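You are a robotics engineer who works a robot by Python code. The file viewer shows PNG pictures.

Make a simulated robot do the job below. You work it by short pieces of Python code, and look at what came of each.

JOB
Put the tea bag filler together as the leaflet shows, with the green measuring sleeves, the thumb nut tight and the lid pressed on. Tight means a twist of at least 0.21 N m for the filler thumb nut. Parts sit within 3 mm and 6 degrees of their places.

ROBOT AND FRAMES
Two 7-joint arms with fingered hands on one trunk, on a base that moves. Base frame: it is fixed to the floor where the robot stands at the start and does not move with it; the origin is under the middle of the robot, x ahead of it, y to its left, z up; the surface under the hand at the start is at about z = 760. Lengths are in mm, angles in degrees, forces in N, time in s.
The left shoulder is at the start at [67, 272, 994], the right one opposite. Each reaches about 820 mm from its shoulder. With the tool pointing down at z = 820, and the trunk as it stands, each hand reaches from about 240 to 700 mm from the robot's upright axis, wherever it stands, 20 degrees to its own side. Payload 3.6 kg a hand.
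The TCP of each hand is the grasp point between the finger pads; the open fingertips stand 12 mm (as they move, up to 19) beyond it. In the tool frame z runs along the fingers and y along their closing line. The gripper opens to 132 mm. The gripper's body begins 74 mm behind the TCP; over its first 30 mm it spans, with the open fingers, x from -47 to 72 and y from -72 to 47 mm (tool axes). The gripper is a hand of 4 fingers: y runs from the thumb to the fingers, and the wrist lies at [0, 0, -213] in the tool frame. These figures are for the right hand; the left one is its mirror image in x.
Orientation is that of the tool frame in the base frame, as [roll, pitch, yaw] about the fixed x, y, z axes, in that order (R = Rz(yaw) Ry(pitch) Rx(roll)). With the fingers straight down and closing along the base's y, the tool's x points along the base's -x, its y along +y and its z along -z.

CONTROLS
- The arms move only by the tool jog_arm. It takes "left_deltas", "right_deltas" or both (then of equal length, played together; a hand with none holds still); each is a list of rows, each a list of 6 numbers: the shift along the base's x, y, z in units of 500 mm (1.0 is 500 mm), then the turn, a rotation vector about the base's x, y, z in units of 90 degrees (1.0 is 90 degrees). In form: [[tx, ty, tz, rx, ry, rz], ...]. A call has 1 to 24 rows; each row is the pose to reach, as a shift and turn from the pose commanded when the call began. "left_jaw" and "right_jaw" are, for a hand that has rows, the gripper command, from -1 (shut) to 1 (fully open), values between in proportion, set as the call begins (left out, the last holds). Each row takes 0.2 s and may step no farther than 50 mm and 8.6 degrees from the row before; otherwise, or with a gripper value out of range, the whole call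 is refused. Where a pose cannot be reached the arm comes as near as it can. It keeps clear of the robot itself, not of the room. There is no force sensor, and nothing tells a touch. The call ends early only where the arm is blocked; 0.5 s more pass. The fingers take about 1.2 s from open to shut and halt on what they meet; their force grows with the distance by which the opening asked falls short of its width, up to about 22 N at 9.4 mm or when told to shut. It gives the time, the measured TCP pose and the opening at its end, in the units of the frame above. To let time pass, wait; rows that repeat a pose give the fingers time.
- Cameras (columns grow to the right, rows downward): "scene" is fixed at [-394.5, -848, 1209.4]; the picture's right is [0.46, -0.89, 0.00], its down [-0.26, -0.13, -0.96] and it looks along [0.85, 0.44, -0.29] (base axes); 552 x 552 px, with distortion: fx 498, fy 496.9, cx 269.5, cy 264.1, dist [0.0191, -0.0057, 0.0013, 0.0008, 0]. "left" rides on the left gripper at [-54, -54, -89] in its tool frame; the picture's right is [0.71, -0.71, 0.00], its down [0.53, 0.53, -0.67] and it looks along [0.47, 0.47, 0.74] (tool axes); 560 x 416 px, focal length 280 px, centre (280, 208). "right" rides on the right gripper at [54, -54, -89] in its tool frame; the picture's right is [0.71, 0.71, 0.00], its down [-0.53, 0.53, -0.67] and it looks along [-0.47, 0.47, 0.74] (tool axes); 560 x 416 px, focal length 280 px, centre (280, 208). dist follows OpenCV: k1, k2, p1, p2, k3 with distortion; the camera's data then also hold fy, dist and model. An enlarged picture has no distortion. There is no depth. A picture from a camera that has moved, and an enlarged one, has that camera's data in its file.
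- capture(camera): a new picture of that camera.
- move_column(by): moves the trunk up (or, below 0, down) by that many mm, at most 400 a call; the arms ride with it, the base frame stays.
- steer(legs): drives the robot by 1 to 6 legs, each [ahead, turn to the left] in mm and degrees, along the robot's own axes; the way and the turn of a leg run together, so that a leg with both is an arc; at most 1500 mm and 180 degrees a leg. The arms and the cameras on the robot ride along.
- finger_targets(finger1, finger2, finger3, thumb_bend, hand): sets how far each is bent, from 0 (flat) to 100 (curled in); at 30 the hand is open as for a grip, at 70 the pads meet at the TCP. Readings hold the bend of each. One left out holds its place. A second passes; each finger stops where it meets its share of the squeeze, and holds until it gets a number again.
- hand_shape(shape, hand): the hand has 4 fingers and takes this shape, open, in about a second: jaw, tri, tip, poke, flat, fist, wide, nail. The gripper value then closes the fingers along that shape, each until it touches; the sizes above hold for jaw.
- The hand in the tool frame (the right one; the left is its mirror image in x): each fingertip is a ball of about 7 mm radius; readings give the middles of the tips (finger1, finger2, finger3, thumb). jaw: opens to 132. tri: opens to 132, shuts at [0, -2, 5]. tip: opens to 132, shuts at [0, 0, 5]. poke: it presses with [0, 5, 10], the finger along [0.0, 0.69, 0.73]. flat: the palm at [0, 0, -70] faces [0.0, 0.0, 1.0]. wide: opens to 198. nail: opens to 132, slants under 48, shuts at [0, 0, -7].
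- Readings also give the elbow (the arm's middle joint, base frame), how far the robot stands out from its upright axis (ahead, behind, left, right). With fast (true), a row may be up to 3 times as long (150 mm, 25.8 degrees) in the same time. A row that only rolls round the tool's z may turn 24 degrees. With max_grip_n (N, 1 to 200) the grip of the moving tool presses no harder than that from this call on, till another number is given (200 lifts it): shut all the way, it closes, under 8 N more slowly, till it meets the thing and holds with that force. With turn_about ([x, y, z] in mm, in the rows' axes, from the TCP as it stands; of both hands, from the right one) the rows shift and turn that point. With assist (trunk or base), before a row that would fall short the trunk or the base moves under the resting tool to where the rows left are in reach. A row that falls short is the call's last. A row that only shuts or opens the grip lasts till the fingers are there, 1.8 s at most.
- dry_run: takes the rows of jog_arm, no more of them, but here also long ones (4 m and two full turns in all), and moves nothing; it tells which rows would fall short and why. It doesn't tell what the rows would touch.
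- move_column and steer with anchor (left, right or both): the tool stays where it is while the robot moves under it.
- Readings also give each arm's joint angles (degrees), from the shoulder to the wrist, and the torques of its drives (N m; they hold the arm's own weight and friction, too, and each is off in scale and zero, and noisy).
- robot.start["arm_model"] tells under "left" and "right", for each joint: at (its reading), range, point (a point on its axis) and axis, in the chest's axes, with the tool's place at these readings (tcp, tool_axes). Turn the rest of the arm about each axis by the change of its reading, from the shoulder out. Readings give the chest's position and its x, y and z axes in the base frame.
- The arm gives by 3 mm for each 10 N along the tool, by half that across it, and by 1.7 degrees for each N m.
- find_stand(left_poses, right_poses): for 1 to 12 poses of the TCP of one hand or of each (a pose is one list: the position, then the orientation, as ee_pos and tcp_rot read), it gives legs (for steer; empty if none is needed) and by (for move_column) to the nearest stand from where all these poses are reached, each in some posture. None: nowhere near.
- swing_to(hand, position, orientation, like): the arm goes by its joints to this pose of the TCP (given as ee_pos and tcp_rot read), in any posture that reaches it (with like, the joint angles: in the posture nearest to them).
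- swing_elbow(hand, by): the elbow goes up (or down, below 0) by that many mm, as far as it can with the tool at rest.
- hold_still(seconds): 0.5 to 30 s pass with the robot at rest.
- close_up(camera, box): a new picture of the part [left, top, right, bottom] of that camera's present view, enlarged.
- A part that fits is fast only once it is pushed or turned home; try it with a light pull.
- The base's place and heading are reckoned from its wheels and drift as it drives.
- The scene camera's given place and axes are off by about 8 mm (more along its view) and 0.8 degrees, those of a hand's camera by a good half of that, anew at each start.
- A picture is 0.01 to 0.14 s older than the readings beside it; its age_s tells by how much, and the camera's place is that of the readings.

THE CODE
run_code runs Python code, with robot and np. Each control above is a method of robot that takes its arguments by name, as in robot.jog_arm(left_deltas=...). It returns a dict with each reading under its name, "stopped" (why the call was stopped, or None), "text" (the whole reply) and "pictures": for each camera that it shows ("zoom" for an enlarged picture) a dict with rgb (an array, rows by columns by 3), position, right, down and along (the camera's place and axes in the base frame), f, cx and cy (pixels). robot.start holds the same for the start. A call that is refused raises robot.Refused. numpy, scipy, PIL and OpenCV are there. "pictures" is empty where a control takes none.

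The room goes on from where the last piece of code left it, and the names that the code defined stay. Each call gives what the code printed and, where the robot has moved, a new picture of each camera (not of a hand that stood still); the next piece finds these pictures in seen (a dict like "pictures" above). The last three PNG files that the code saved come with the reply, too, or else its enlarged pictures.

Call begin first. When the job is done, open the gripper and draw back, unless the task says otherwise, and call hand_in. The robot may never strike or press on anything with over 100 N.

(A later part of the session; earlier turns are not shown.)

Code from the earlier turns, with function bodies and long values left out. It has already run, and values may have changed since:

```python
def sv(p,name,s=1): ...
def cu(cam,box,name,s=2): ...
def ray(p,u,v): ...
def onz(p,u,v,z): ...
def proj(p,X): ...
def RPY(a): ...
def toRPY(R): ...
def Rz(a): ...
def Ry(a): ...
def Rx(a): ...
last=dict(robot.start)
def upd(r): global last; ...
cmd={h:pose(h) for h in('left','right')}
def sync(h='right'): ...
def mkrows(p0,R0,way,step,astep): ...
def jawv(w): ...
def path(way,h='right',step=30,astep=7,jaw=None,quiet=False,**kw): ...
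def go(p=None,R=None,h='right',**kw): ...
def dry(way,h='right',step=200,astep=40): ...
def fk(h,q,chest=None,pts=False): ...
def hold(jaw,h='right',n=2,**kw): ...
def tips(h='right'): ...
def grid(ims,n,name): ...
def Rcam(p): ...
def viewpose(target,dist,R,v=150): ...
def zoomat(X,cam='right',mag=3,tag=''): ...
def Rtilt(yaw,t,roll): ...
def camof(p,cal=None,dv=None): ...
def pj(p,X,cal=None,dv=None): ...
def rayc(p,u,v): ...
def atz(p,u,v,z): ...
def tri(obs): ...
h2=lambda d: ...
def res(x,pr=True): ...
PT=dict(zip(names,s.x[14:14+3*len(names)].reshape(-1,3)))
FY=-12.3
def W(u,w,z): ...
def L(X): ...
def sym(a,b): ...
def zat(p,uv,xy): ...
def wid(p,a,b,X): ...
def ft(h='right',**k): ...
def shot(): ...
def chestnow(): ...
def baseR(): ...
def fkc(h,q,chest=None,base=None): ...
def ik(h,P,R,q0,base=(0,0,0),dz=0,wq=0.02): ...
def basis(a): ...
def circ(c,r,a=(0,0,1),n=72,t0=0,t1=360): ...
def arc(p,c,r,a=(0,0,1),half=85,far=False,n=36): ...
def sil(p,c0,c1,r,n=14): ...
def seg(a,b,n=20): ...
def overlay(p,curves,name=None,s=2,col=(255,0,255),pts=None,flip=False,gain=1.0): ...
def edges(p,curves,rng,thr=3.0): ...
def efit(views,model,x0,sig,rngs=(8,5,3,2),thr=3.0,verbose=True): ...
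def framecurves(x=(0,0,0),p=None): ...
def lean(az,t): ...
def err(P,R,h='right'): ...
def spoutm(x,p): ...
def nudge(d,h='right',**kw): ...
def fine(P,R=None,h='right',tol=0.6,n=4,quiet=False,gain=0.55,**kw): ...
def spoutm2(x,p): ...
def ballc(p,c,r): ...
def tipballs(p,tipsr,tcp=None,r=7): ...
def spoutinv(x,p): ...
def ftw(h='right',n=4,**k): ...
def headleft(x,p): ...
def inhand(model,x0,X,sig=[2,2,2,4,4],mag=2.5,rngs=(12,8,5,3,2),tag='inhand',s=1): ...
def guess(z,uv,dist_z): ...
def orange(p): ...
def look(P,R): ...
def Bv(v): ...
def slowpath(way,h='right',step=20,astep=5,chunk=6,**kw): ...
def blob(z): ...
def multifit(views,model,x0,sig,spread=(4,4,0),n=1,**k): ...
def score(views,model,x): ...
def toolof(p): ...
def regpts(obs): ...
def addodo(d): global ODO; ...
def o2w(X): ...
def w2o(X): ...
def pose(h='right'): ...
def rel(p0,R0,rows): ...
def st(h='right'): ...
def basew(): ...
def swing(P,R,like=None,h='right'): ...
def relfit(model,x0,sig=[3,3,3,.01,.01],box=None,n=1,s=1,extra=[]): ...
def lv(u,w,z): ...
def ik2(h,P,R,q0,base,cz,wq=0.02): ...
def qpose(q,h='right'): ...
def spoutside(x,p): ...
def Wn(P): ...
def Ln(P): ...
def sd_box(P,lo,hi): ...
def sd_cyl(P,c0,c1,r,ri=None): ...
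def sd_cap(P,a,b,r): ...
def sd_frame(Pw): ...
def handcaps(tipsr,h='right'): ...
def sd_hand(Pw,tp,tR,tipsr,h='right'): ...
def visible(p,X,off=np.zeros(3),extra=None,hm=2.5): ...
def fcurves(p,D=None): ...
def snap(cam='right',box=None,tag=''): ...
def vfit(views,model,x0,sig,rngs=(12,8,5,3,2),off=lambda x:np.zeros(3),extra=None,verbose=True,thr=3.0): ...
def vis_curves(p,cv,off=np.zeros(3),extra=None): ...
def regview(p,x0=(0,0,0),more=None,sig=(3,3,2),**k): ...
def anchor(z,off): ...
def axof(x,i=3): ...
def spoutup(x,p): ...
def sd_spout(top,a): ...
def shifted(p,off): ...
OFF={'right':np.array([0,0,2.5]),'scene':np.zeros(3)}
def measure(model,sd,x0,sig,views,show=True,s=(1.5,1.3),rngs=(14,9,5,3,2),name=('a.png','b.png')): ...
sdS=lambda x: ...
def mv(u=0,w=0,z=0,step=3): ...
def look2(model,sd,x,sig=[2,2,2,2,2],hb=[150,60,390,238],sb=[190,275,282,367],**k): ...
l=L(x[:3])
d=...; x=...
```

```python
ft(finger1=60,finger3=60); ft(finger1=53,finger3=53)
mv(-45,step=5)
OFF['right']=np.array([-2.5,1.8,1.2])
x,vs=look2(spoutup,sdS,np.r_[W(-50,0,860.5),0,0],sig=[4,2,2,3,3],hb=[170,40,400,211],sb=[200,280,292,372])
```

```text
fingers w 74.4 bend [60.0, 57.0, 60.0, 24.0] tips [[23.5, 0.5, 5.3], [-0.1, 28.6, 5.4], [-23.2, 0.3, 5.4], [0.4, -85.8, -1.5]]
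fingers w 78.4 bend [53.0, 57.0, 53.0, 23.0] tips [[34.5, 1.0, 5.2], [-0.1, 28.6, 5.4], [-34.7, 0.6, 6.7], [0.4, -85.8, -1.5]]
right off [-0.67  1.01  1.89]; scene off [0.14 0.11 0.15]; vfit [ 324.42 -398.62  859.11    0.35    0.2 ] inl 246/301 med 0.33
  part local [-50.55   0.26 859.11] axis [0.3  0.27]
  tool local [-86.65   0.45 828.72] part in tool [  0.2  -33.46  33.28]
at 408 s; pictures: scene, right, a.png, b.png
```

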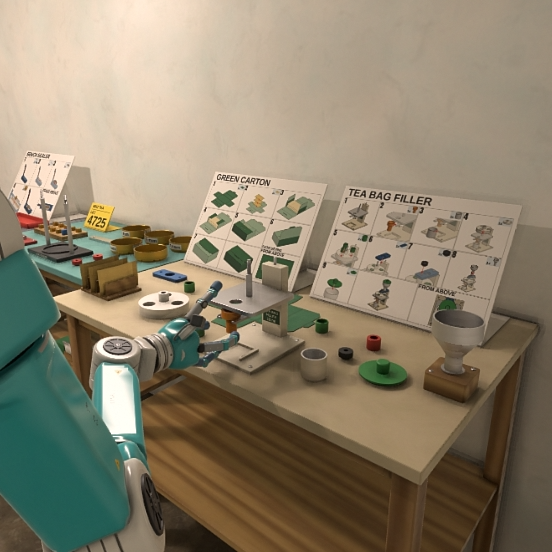

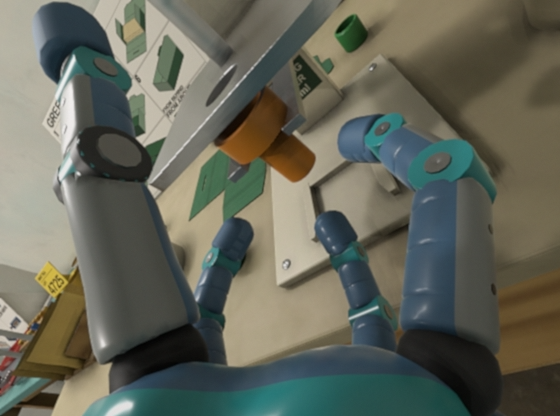

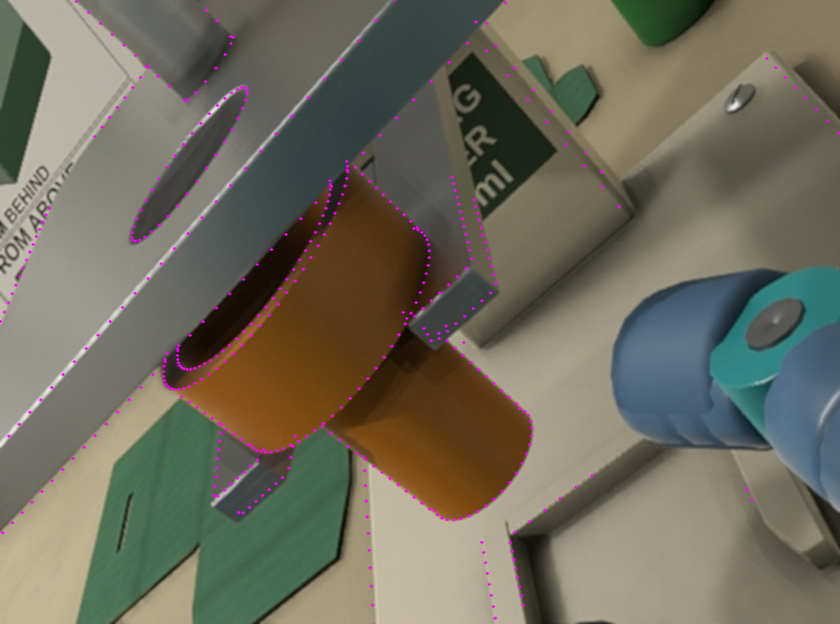

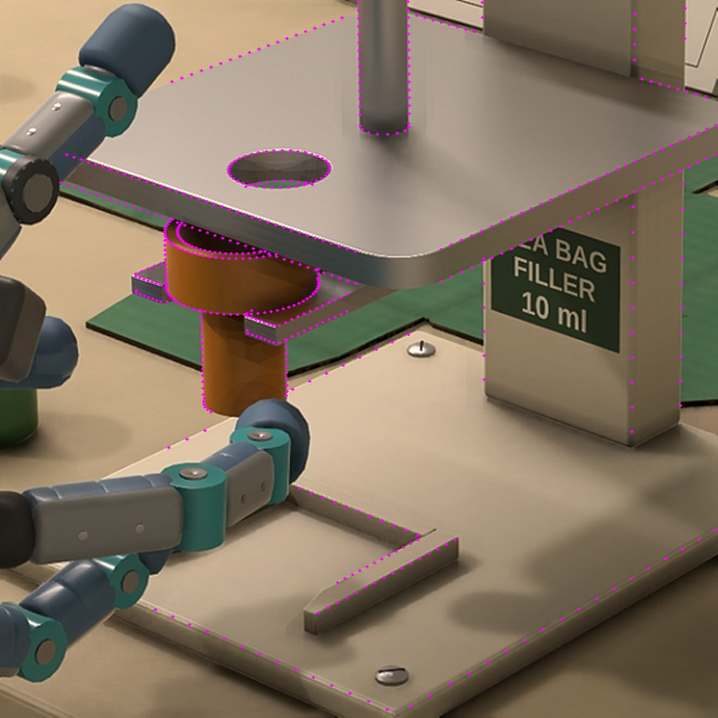

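```python
ftw(finger1=71,finger3=71)
mv(14,-0.3,2.3,step=3)
for i in range(3):
    mv(4,step=1.5); tips()
    x,vs=look2(spoutup,sdS,x+np.r_[lv(1.5,0,0),0,0],sig=[4,1,1,3,3],hb=[170,60,400,231],sb=[200,280,292,372],show=(i==2)); print(last['right_joint torques'])
```

```text
fingers w 71.8 bend [71.0, 57.0, 71.0, 23.0] tips [[6.0, -0.2, 4.4], [-0.1, 28.6, 5.4], [-5.9, -0.4, 5.0], [0.4, -85.8, -1.5]]
fingers w 71.8 bend [71.0, 57.0, 71.0, 23.0] tips [[6.0, -0.2, 4.4], [-0.1, 28.6, 5.4], [-5.9, -0.4, 5.0], [0.4, -85.8, -1.5]]
right off [-0.3   2.15  0.4 ]; scene off [0.33 0.2  0.09]; vfit [ 329.06 -398.35  858.98    1.04   -0.07] inl 166/204 med 0.48
  part local [-46.07   1.52 858.98] axis [1.03 0.15]
  tool local [-68.77   0.3  831.32] part in tool [ -1.18 -29.59  20.13]
[8.8, -1.48, 1.9, 4.99, -0.51, 0.15, 0.03]
fingers w 71.8 bend [71.0, 57.0, 71.0, 23.0] tips [[6.0, -0.2, 4.4], [-0.1, 28.6, 5.4], [-5.9, -0.4, 5.0], [0.4, -85.8, -1.5]]
right off [0.11 2.75 0.47]; scene off [0.28 0.13 0.18]; vfit [ 331.45 -399.9   859.56    0.27   -0.1 ] inl 151/176 med 0.32
  part local [-43.41   0.52 859.56] axis [ 0.29 -0.04]
  tool local [-65.4    0.2  830.92] part in tool [ -0.2  -30.47  19.36]
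[8.78, -1.56, 1.76, 5.17, -0.53, 0.14, 0.07]
fingers w 71.8 bend [71.0, 57.0, 71.0, 23.0] tips [[6.0, -0.2, 4.4], [-0.1, 28.6, 5.4], [-5.9, -0.4, 5.0], [0.4, -85.8, -1.5]]
right off [0.05 1.47 0.35]; scene off [0.44 0.12 0.16]; vfit [ 335.66 -400.88  859.57   -0.08   -0.26] inl 111/135 med 0.35
  part local [-39.08   0.46 859.57] axis [-0.03 -0.27]
  tool local [-60.9   -0.06 831.37] part in tool [ -0.44 -30.03  19.21]
[9.1, -1.14, 2.08, 4.96, -0.57, 0.15, 0.09]
at 414 s; pictures: scene, right, a.png, b.png
```

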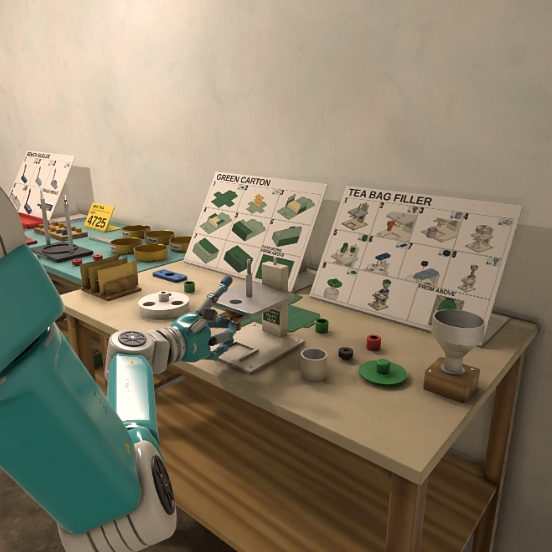

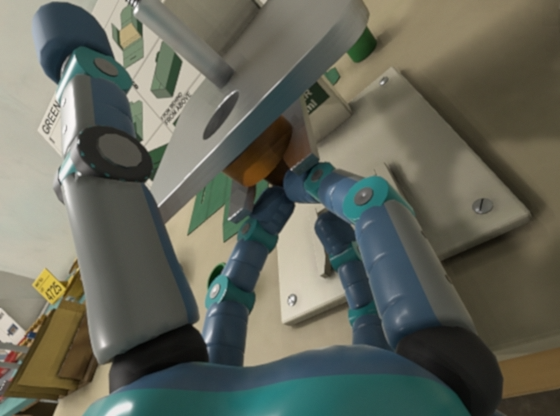

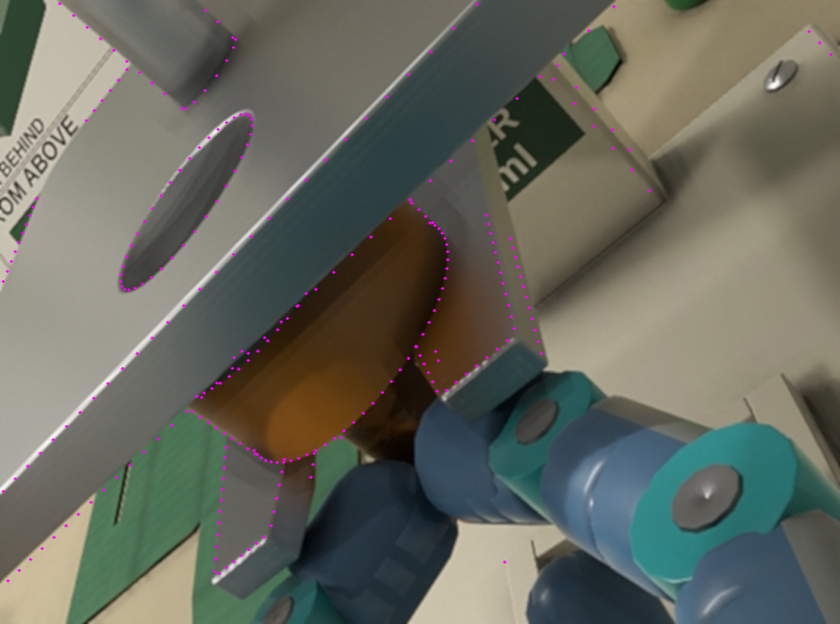

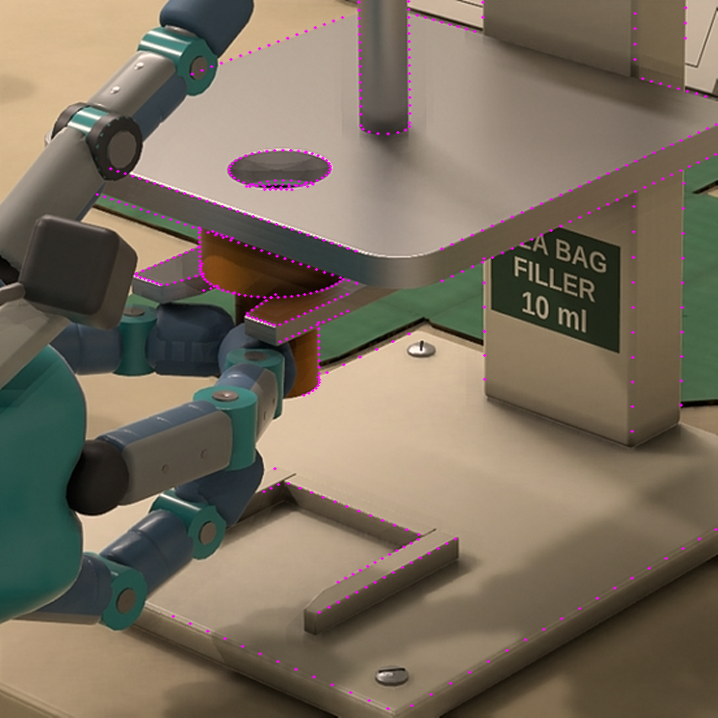

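```python
mv(2.6,step=1); tips()
x,vs=look2(spoutup,sdS,x+np.r_[lv(1.5,0,0),0,0],sig=[4,1,1,3,3],hb=[170,60,400,231],sb=[200,280,292,372],show=False)
mv(-10,step=3); mv(-40,step=8)
x,vs=look2(spoutup,sdS,x,sig=[4,1,1,3,3],hb=[170,20,400,191],sb=[200,280,292,372])
```

```text
fingers w 71.8 bend [71.0, 57.0, 71.0, 23.0] tips [[6.4, -0.3, 4.4], [-0.1, 28.6, 5.4], [-5.9, -0.4, 5.0], [0.4, -85.8, -1.5]]
right off [0.11 2.13 0.23]; scene off [0.7  0.25 0.02]; vfit [ 337.71 -401.41  859.54   -0.62   -0.02] inl 105/130 med 0.33
  part local [-36.97   0.38 859.54] axis [-0.6  -0.15]
  tool local [-58.52  -0.45 831.46] part in tool [ -0.75 -29.87  18.99]
right off [-2.12  1.89  1.75]; scene off [ 1.17  0.64 -0.28]; vfit [ 336.49 -402.23  860.3     0.05   -0.27] inl 147/187 med 0.45
  part local [-37.99  -0.69 860.3 ] axis [ 0.1  -0.25]
  tool local [-106.06    0.3   831.31] part in tool [  0.9  -35.    65.19]
at 418 s; pictures: scene, right, a.png, b.png
```

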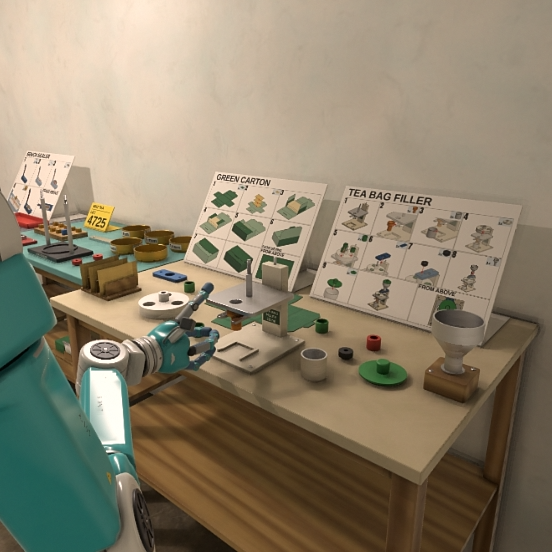

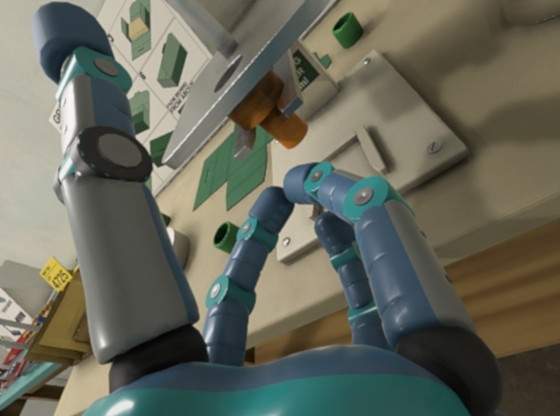

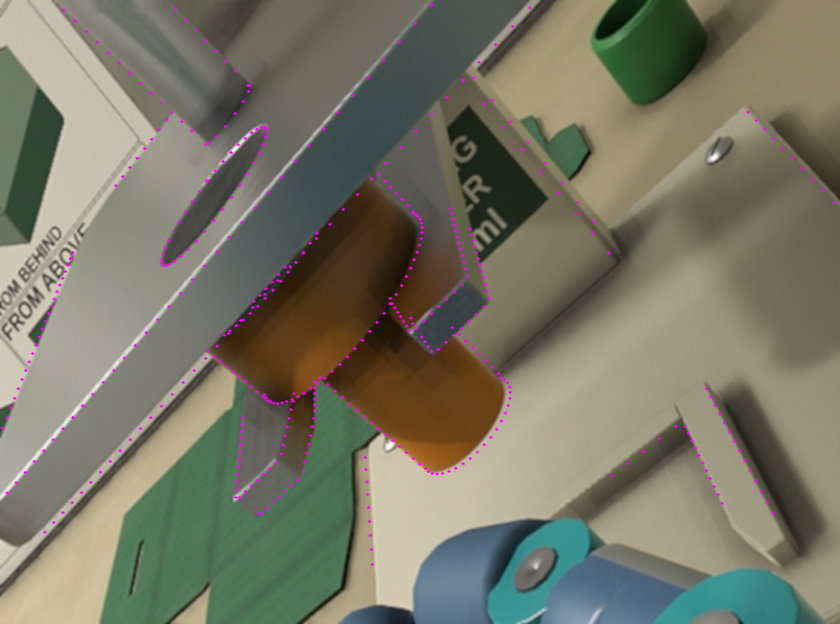

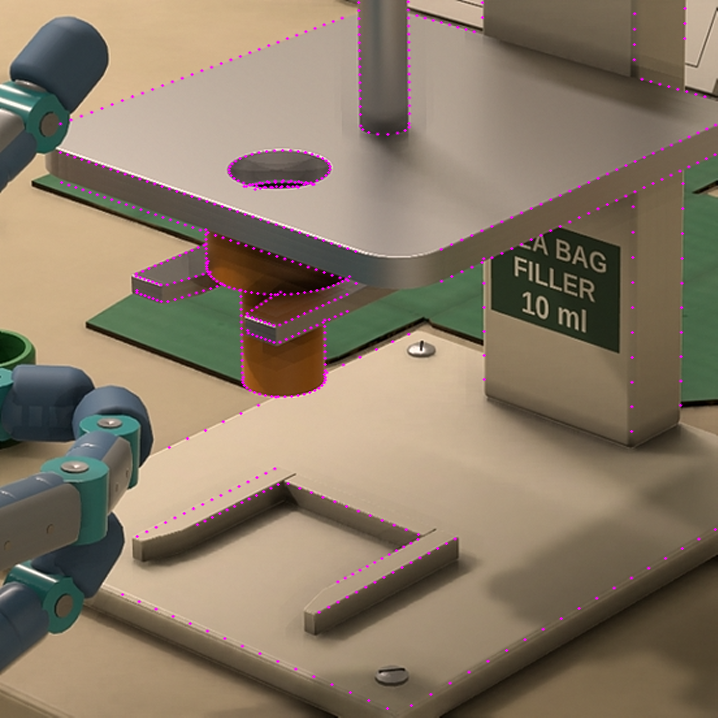

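```python
SPOUT=sd_spout(W(-37.5,0,859.6),[0,0,1]); EXTRA=[SPOUT]
TZ=np.array([[-17,-39],[-11,-15],[6,5],[73,5],[83,-1],[104,-17]],float)
def tipz(r): return np.interp(r,TZ[:,0],TZ[:,1])
def mktips(r1,r2,r3,rt): return [[r1,0,tipz(r1)],[0,r2,tipz(r2)],[-r3,0,tipz(r3)],[0,-rt,tipz(rt)]]
def hpts(tipsr,which=(0,1,2,3),body=True):
    caps=handcaps(tipsr); P=[];Rr=[]
    for i in which:
        for a,b,r in caps[3*i:3*i+3]: P.append(np.linspace(a,b,8)); Rr+=[r]*8
    if body:
        t=np.radians(np.arange(0,360,15))
        for zz in(-80,-95): P.append(np.c_[36*np.cos(t),36*np.sin(t),zz+0*t]); Rr+=[8]*len(t)
        for zz in(-130,-160,-200): P.append(np.c_[25*np.cos(t),25*np.sin(t),zz+0*t]); Rr+=[10]*len(t)
        P.append(np.array([[58,-58,-100.]])); Rr+=[21]
    return np.vstack(P),np.array(Rr)
out=[]
for t in(20,25,30,35,40,45,50,55,60):
  R=Rtilt(FY,90-t,90)
  for g in(24,28,32,35):
    for up in(-17,46,73,83,104):
      for lo in(-17,36,40,46,55):
        if up==-17 and lo==-17: continue
        tp_=mktips(28,lo,28,up); Pp,rr=hpts(tp_); Ps,rs=hpts(tp_,(1,3),False)
        Pw=(Pp-[0,0,5])@R.T+[0,0,g]; c_tab=(Pw[:,2]-rr).min()
        c_cup=(sd_cyl((Ps-[0,0,5])@R.T+[0,0,g],[0,0,0],[0,0,42],23)-rs).min()
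        if min(c_tab,c_cup)<0.5: continue
        best=None
        for u in np.arange(-74,-36,2.):
            X=Pw+W(u,0,767.5); c=(np.minimum(sd_frame(X),SPOUT(X))-rr).min()
            if c<2: break
            best=u
        if best is not None: out.append((best,t,g,up,lo,round(c_tab,1),round(c_cup,1)))
out.sort(reverse=True)
for o in out[:25]: print([float(v) for v in o])
```

```text
[-42.0, 25.0, 35.0, 104.0, -17.0, 19.1, 0.8]
[-50.0, 30.0, 35.0, 104.0, -17.0, 22.8, 1.3]
[-60.0, 35.0, 35.0, 104.0, -17.0, 26.5, 2.3]
[-68.0, 55.0, 32.0, -17.0, 40.0, 0.6, 1.3]
[-68.0, 40.0, 35.0, 104.0, -17.0, 26.5, 3.1]
[-68.0, 40.0, 32.0, 104.0, -17.0, 23.5, 1.0]
[-70.0, 55.0, 35.0, -17.0, 40.0, 3.6, 1.3]
[-74.0, 60.0, 35.0, -17.0, 46.0, 3.5, 8.3]
[-74.0, 60.0, 35.0, -17.0, 40.0, 6.5, 3.1]
[-74.0, 60.0, 32.0, -17.0, 46.0, 0.5, 7.2]
[-74.0, 60.0, 32.0, -17.0, 40.0, 3.5, 3.1]
at 418 s; pictures: none, as the robot has not moved
```

```python
mv(-25,0,20,step=10)
ftw(finger1=48,finger3=48); ftw(finger2=100,thumb_bend=0,n=5)
Rc=Rtilt(FY,55,90); CUP=PT['cup'].copy(); CUP[2]=801.0
Gc=CUP-[0,0,7.5]-5*Rc[:,2]
way=[(W(-140,-90,870),Rtilt(FY,70,90)),(Gc+lv(-40,0,70),Rc),(Gc+[0,0,35],Rc)]
r=dry(way+[(Gc,Rc)],step=30,astep=8)
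if 'every row' in r['text']: slowpath(way,step=12,astep=3)
def cupm(x,p):
    c=np.array(x[:3]); a=axof(x)
    return [circ(c,23,a),circ(c,20.2,a),circ(c-42*a,23,a)]+sil(p,c-2*a,c-40*a,23,16)
sdC=lambda x:(lambda P:sd_cyl(P,np.array(x[:3]),x[:3]-42*axof(x),23,20.2))
z=snap('right',[140,60,420,268]); s_=snap('scene',[270,310,362,402])
zs=shifted(z,OFF['right']); x=vfit([zs],cupm,np.r_[CUP,0,0],[3,3,2,.01,.01],rngs=(20,12,8,5,3,2),extra=lambda x:[sdC(x)])
overlay(zs,vis_curves(zs,cupm(x,zs),extra=[sdC(x)]),'a.png',s=1.5); sv(s_,'b.png')
```

```text
fingers w 81.2 bend [48.0, 57.0, 48.0, 23.0] tips [[42.0, -0.3, 6.1], [-0.1, 28.6, 5.4], [-43.7, -0.2, 6.9], [0.4, -85.8, -1.5]]
fingers w 97.1 bend [48.0, 100.0, 48.0, 11.0] tips [[42.0, -0.3, 6.1], [0.0, -17.5, -37.4], [-43.7, -0.2, 6.9], [-0.4, -102.2, -15.1]]
every row is in reach
right fingertips at the last pose, as now bent (base frame): [[323.0, -610.0, 796.0], [306.0, -563.0, 835.0], [341.0, -526.0, 796.0], [372.0, -577.0, 892.0]]
right t 434.0 world [ 333.18 -557.38  834.1 ] local [  -8.17 -152.98  834.1 ] rpy [-125.     -0.1  -102.27] w 96.9 q [23.8, 25.4, -16.9, 99.3, -1.7, -66.4, -140.2] stop None
vfit [ 338.07 -560.4   799.15   -0.     -0.  ] inl 125/146 med 0.19
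at 434 s; pictures: scene, right, a.png, b.png
```

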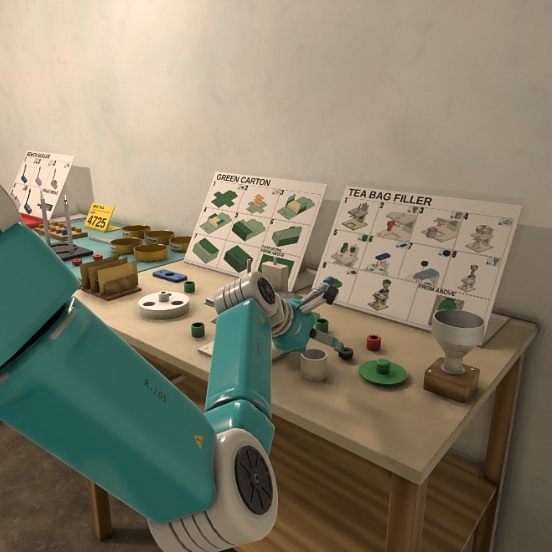

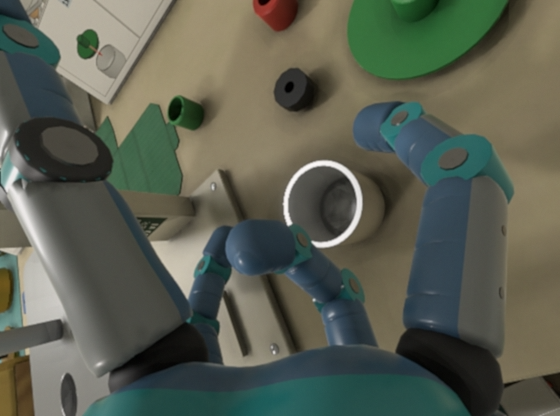

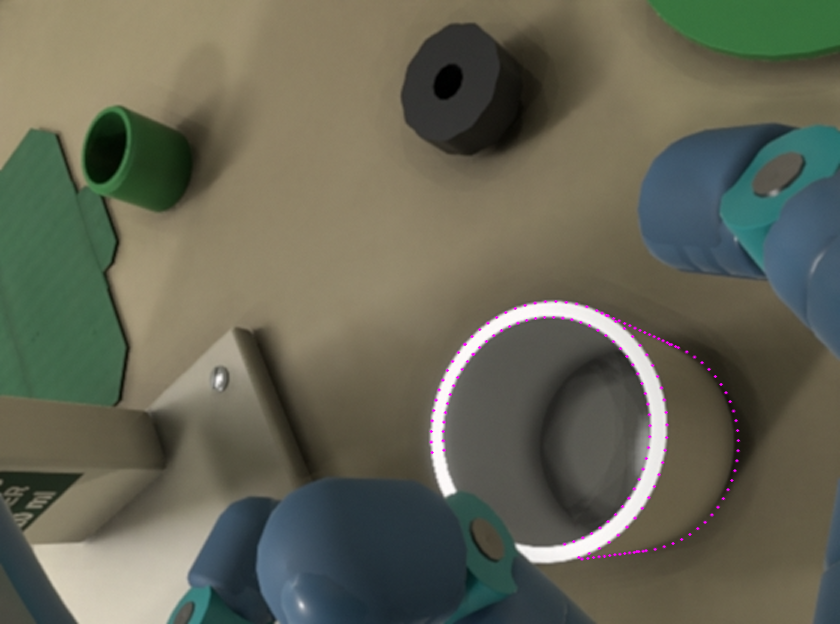

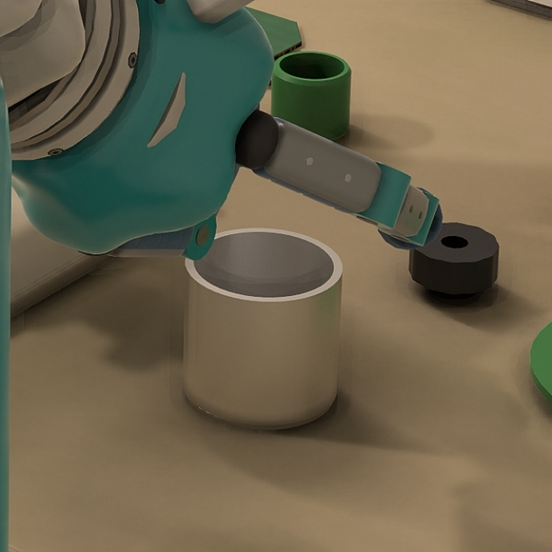

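```python
def locate(model,sd,x0,sig,box=None,rngs=(14,9,5,3,2),name='a.png',s=1.5,off=None):
    z=snap('right',[140,60,420,268] if box is None else box); zs=shifted(z,OFF['right'] if off is None else off)
    x=vfit([zs],model,x0,sig,rngs=rngs,extra=lambda x:[sd(x)]+EXTRA); tp,tR=toolof(zs)
    print('  rel',Rz(-FY)@(x[:3]-tp),'in tool',tR.T@(x[:3]-tp),'axis',(Rz(-FY)@axof(x)*57.3)[:2] if len(x)>=5 else '')
    if name: overlay(zs,vis_curves(zs,model(x,zs),extra=[sd(x)]+EXTRA),name,s=s)
    return x,tp,zs
tp=toolof(zs)[0]; d=x[:3]-[0,0,7.5]-5*Rc[:,2]-tp; print(d)
nudge(d+[0,0,8],step=6)
x,tp,zs=locate(cupm,sdC,x,[3,3,2,.01,.01],name=None); d=x[:3]-[0,0,7.5]-5*Rc[:,2]-tp; print(d)
nudge(d,step=2)
x,tp,zs=locate(cupm,sdC,x,[3,3,2,3,3]); tips(); sv(snap('scene',[270,310,362,402]),'b.png')
```

```text
[ -1.9    2.04 -36.71]
vfit [ 337.02 -558.21  800.69    0.     -0.  ] inl 127/137 med 0.19
  rel [ 4.17 -0.11 -4.4 ] in tool [0.11 1.22 5.94] axis [ 0. -0.]
[ 0.05 -0.12 -9.03]
vfit [ 338.83 -558.63  798.     -0.81   -0.59] inl 142/143 med 0.24
  rel [3.99 0.63 3.28] in tool [-0.62 -4.97  1.41] axis [-0.66 -0.75]
fingers w 97.4 bend [48.0, 100.0, 48.0, 14.0] tips [[42.0, -0.3, 6.1], [0.0, -17.5, -37.4], [-43.7, -0.2, 6.9], [-0.4, -102.4, -15.4]]
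at 437 s; pictures: scene, right, a.png, b.png
```

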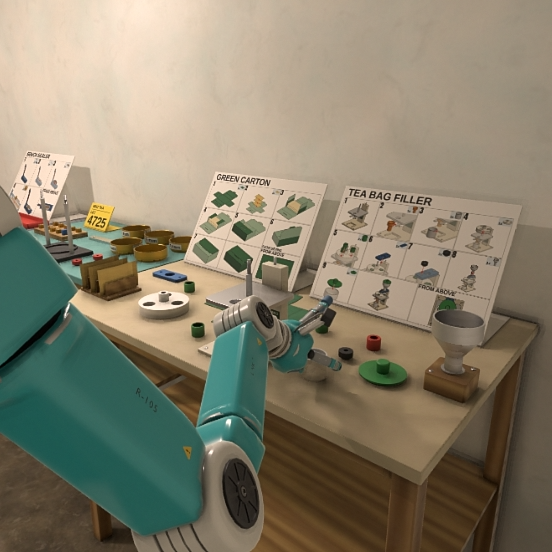

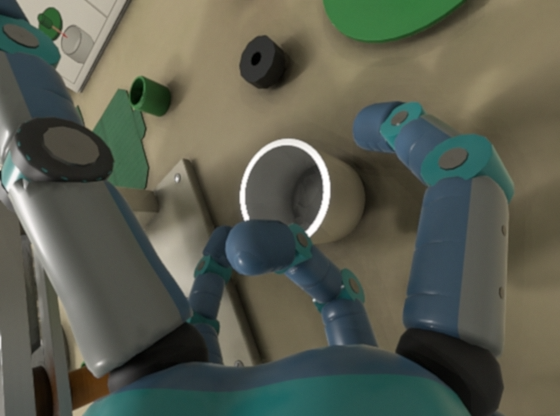

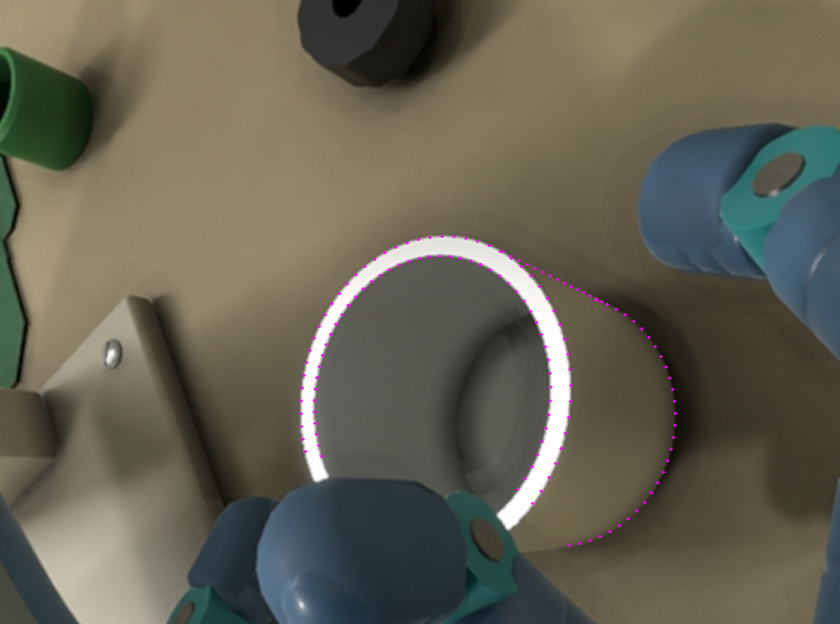

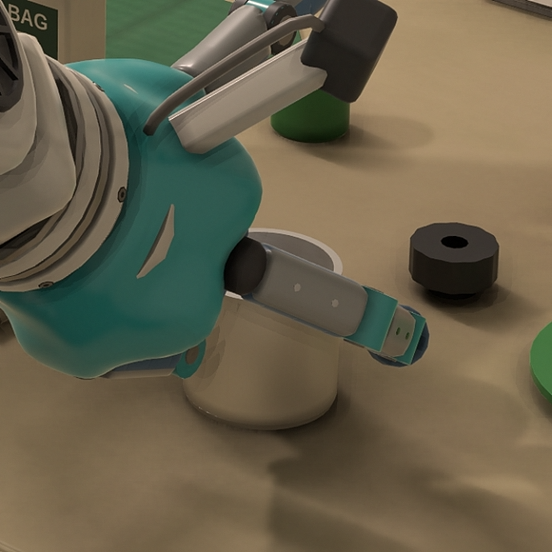

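```python
mv(0.5,0.5,-0.9)
ft(finger1=55,finger3=55); ft(finger1=58,finger3=58); ft(finger1=60,finger3=60); upd(robot.hold_still(seconds=1.5)); tips()
x,tp,zs=locate(cupm,sdC,x,[3,3,2,3,3],name=None)
nudge([0,0,4],step=2); tips()
x,tp,zs=locate(cupm,sdC,x+[0,0,4,0,0],[3,3,2,3,3],name=None)
P0=cmd['right'][0].copy()
path([(P0+lv(6,0,3),Rc),(P0+lv(0,6,0),Rc),(P0+lv(0,-3,8),Rc),(P0,Rc)],step=30,quiet=True); upd(robot.hold_still(seconds=4)); tips()
x,tp,zs=locate(cupm,sdC,x,[3,3,2,3,3],s=1.2)
```

```text
fingers w 93.5 bend [55.0, 100.0, 54.0, 15.0] tips [[32.2, 0.0, 6.1], [0.0, -17.5, -37.4], [-32.4, -0.1, 6.1], [-0.4, -102.4, -15.4]]
fingers w 93.3 bend [56.0, 100.0, 57.0, 15.0] tips [[28.6, -0.1, 5.6], [0.0, -17.5, -37.4], [-29.3, -0.3, 5.2], [-0.4, -102.4, -15.4]]
fingers w 92.8 bend [57.0, 100.0, 57.0, 15.0] tips [[26.5, -0.4, 7.2], [0.0, -17.5, -37.4], [-26.4, -0.2, 8.1], [-0.4, -102.4, -15.4]]
fingers w 92.7 bend [57.0, 100.0, 57.0, 15.0] tips [[26.5, -0.4, 7.2], [0.0, -17.5, -37.4], [-26.4, -0.2, 8.1], [-0.4, -102.4, -15.4]]
vfit [ 339.82 -557.5   799.2    -0.81   -0.64] inl 117/117 med 0.24
  rel [4.74 0.97 4.26] in tool [-0.97 -6.2   1.46] axis [-0.66 -0.8 ]
fingers w 92.8 bend [57.0, 100.0, 57.0, 16.0] tips [[26.5, -0.4, 7.2], [0.0, -17.5, -37.4], [-26.4, -0.2, 8.1], [-0.4, -102.4, -15.4]]
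vfit [ 341.39 -557.82  799.21    2.83    1.13] inl 77/88 med 0.33
  rel [6.9  2.81 2.27] in tool [-2.8  -5.82  4.34] axis [2.52 1.71]
fingers w 92.8 bend [57.0, 100.0, 57.0, 16.0] tips [[26.5, -0.4, 7.2], [0.0, -17.5, -37.4], [-26.4, -0.2, 8.1], [-0.4, -102.4, -15.4]]
vfit [ 338.89 -558.78  801.35   -0.71   -0.46] inl 116/116 med 0.24
  rel [4.66 0.93 4.07] in tool [-0.92 -6.01  1.48] axis [-0.59 -0.6 ]
at 448 s; pictures: scene, right, a.png
```

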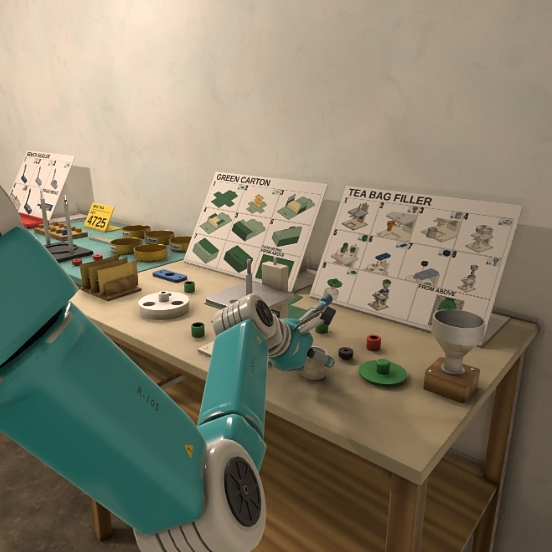

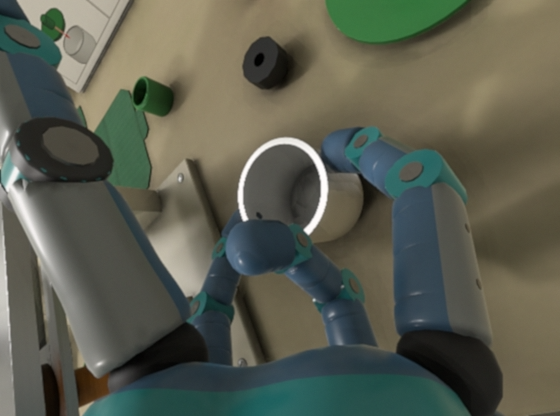

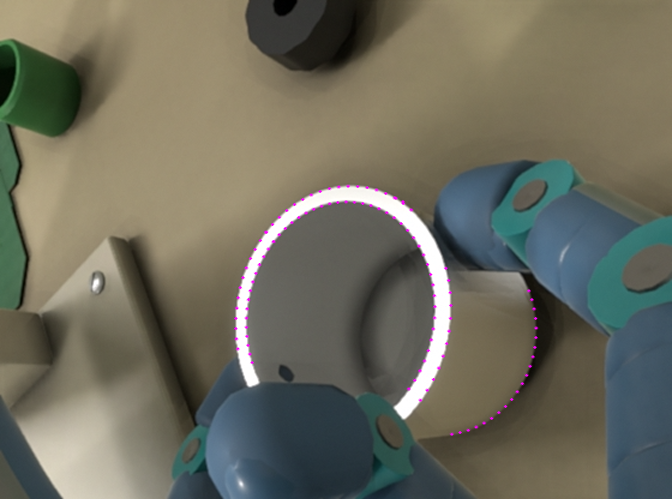

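```python
CT=np.array([-0.92,-6.0,1.48])
def tool_for(X,R,inT): return np.array(X)-R@inT
def clear(P,R,tipsr=None):
    Pp,rr=hpts(last['right_fingertips'] if tipsr is None else tipsr); X=Pp@R.T+P
    d=np.minimum.reduce([sd_frame(X)]+[f(X) for f in EXTRA])-rr; i=d.argmin(); return round(float(d[i]),1),Pp[i].round()
for u in(-100,-70,-66,-62): print(u,clear(tool_for(W(u,0,808.6),Rc,CT),Rc))
cmd['right']=(x[:3]-Rc@CT,Rc)
slowpath([(tool_for(W(-10,-154,815),Rc,CT),Rc),(tool_for(W(-104,-130,815),Rc,CT),Rc),(tool_for(W(-104,0,815),Rc,CT),Rc),(tool_for(W(-95,0,813),Rc,CT),Rc)],step=8); tips()
def look3(model,sd,inT,ax=(0,0),sig=[2,2,2,2,2],hb=[140,60,420,268],sb=[190,285,282,377],**k):
    z=snap('right',hb); tp,tR=toolof(z); x0=np.r_[tp-OFF['right']+tR@inT,ax]
    vs=[z]+([snap('scene',sb)] if sb else []); return measure(model,sd,x0,sig,vs,**k)
x,vs=look3(cupm,sdC,CT)
```

```text
-100 (17.6, array([ -0., -98., -21.]))
-70 (13.0, array([  0., -74., -45.]))
-66 (10.0, array([  -0., -102.,  -15.]))
-62 (6.0, array([  -0., -102.,  -15.]))
right t 456.5 world [ 274.08 -386.91  811.  ] local [-102.23    0.98  811.  ] rpy [-124.8    -0.1  -102.27] w 92.8 q [21.6, 6.1, -32.0, 101.7, -25.8, -77.2, -130.7] stop None
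fingers w 92.8 bend [57.0, 100.0, 57.0, 16.0] tips [[26.5, -0.4, 7.2], [0.0, -17.5, -37.4], [-26.4, -0.2, 8.1], [-0.4, -102.4, -15.4]]
right off [-2.83  2.18  1.67]; scene off [ 0.56  0.39 -0.01]; vfit [ 281.92 -388.8   814.35   -1.21   -0.32] inl 142/172 med 0.44
  part local [-94.17   0.81 814.35] axis [-1.11 -0.57]
  tool local [-98.79  -0.21 810.44] part in tool [-1.01 -5.85  1.56]
at 457 s; pictures: scene, right, a.png, b.png
```

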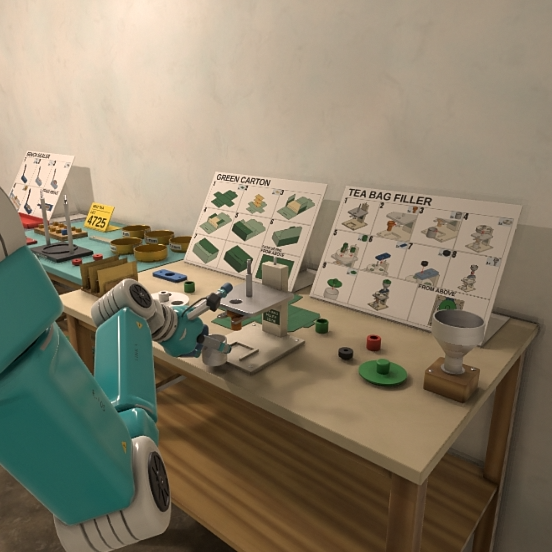

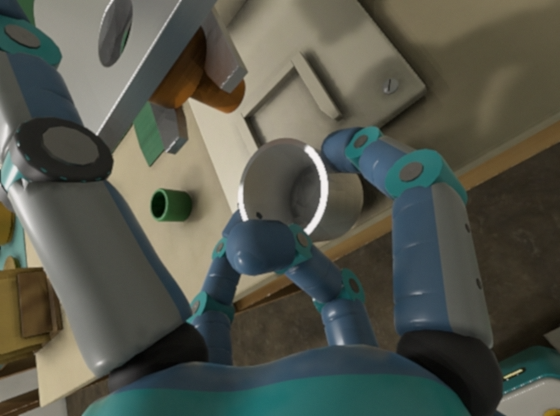

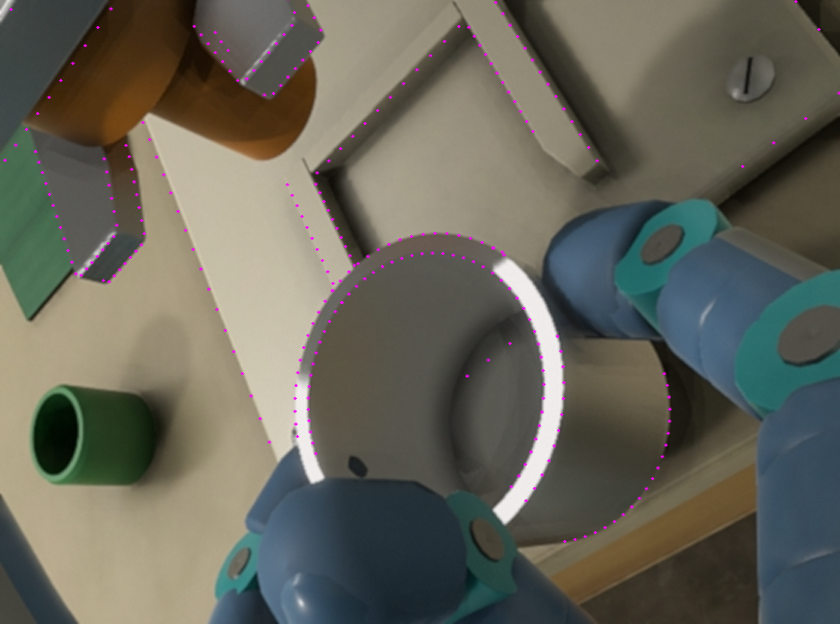

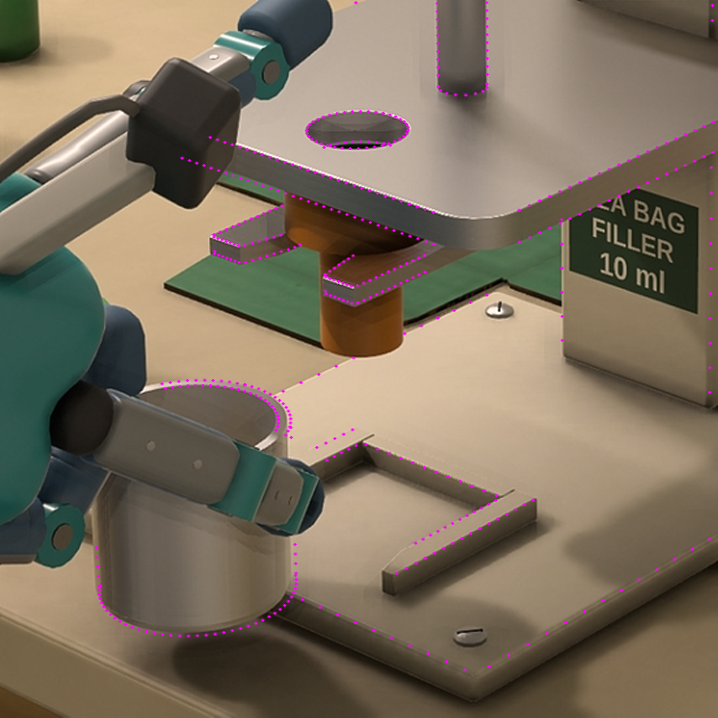

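```python
mv(0,-0.8,-3.4); mv(18,step=3)
x,vs=look3(cupm,sdC,CT,show=False); l=L(x[:3])
mv(-63.5-l[0],-l[1]*0.7,0.7*(811-l[2]),step=2.5)
x,vs=look3(cupm,sdC,CT); tips()
```

```text
right off [-0.96  2.73  1.67]; scene off [ 1.68  0.98 -0.58]; vfit [ 299.1  -393.97  811.13   -0.95   -0.58] inl 141/185 med 0.38
  part local [-76.28  -0.59 811.13] axis [-0.8  -0.77]
  tool local [-80.8   -1.51 806.98] part in tool [-0.91 -5.99  1.33]
right off [-0.18  1.97  1.41]; scene off [ 2.28  1.21 -0.81]; vfit [ 310.68 -395.74  811.17   -0.87   -0.32] inl 129/178 med 0.53
  part local [-64.58   0.16 811.17] axis [-0.78 -0.5 ]
  tool local [-69.19  -0.55 806.74] part in tool [-0.69 -6.27  1.25]
fingers w 92.8 bend [57.0, 100.0, 57.0, 16.0] tips [[26.5, -0.4, 7.2], [0.0, -17.5, -37.4], [-26.4, -0.2, 8.1], [-0.4, -102.4, -15.4]]
at 460 s; pictures: scene, right, a.png, b.png
```

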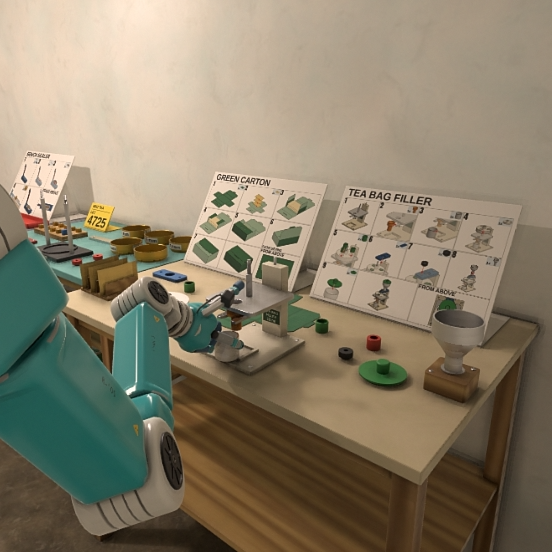

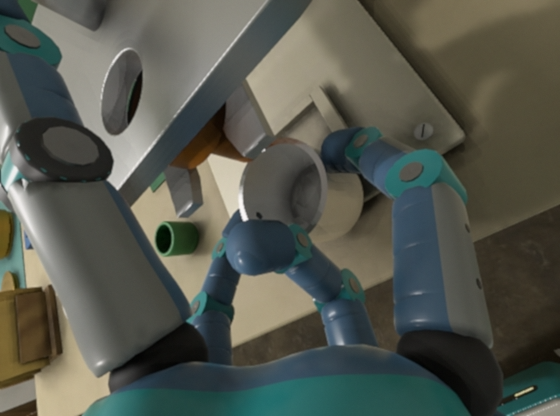

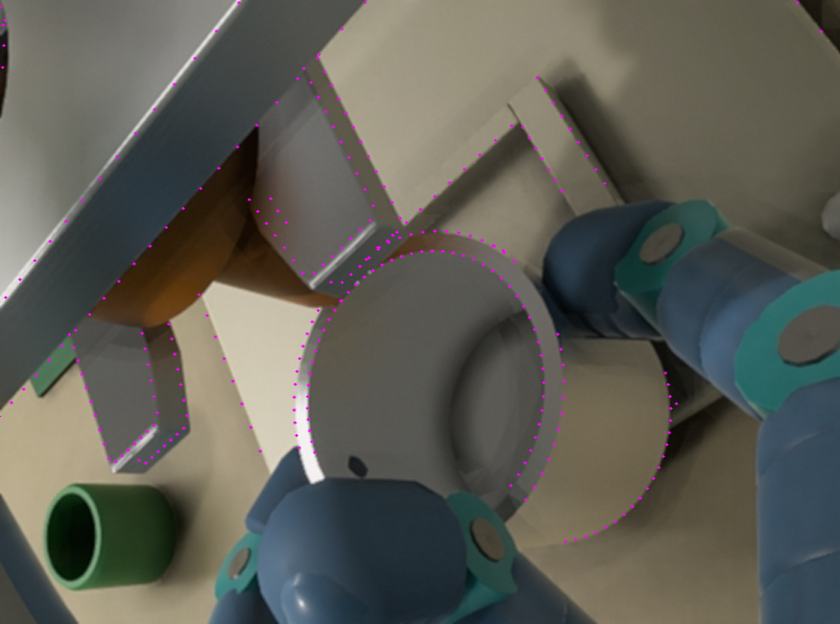

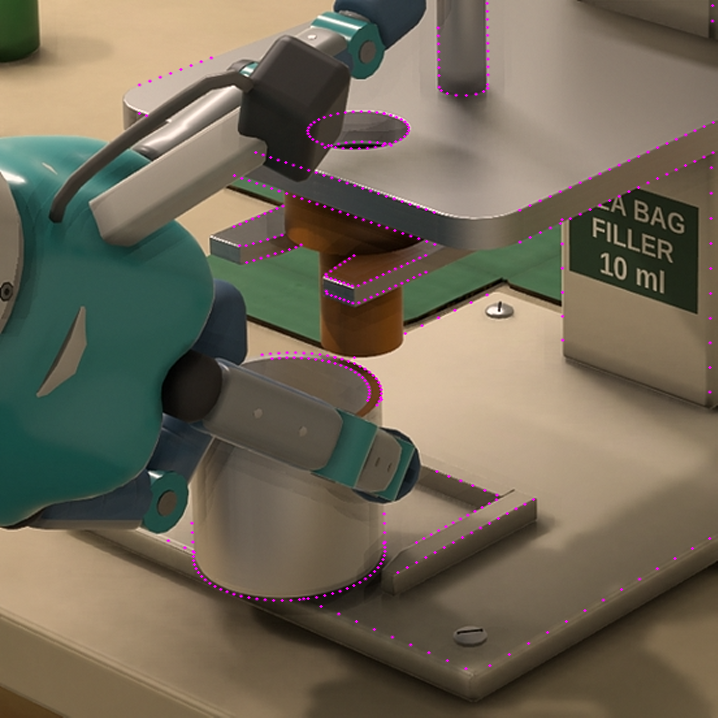

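```python
mv(1.0,0,-2.9,step=1.5)
ft(finger1=57,finger3=57); ft(finger1=54,finger3=54); ft(finger1=50,finger3=50)
mv(-15,0,3,step=3); mv(-45,0,5,step=8)
x,vs=look2(cupm,sdC,np.r_[W(-63.5,0,808.4),0,0],hb=[140,20,420,228],sb=[190,285,282,377])
```

```text
fingers w 90.3 bend [56.0, 100.0, 56.0, 27.0] tips [[30.0, 0.3, 4.3], [0.0, -17.5, -37.4], [-29.7, 0.7, 5.0], [-0.1, -99.4, -12.5]]
fingers w 94.4 bend [54.0, 100.0, 54.0, 12.0] tips [[32.8, 0.7, 5.7], [0.0, -17.5, -37.4], [-33.1, 0.6, 5.1], [0.1, -102.2, -16.5]]
fingers w 96.5 bend [50.0, 100.0, 50.0, 14.0] tips [[39.8, -0.4, 4.2], [0.0, -17.5, -37.4], [-40.0, 0.2, 4.7], [0.1, -102.2, -16.5]]
right off [-2.58  3.34  0.92]; scene off [ 1.46  0.72 -0.39]; vfit [ 312.91 -396.68  808.01   -0.76    0.15] inl 218/309 med 0.59
  part local [-62.21  -0.28 808.01] axis [-0.77 -0.02]
  tool local [-127.46   -1.1   812.36] part in tool [ -0.74 -33.64  56.08]
at 468 s; pictures: scene, right, a.png, b.png
```

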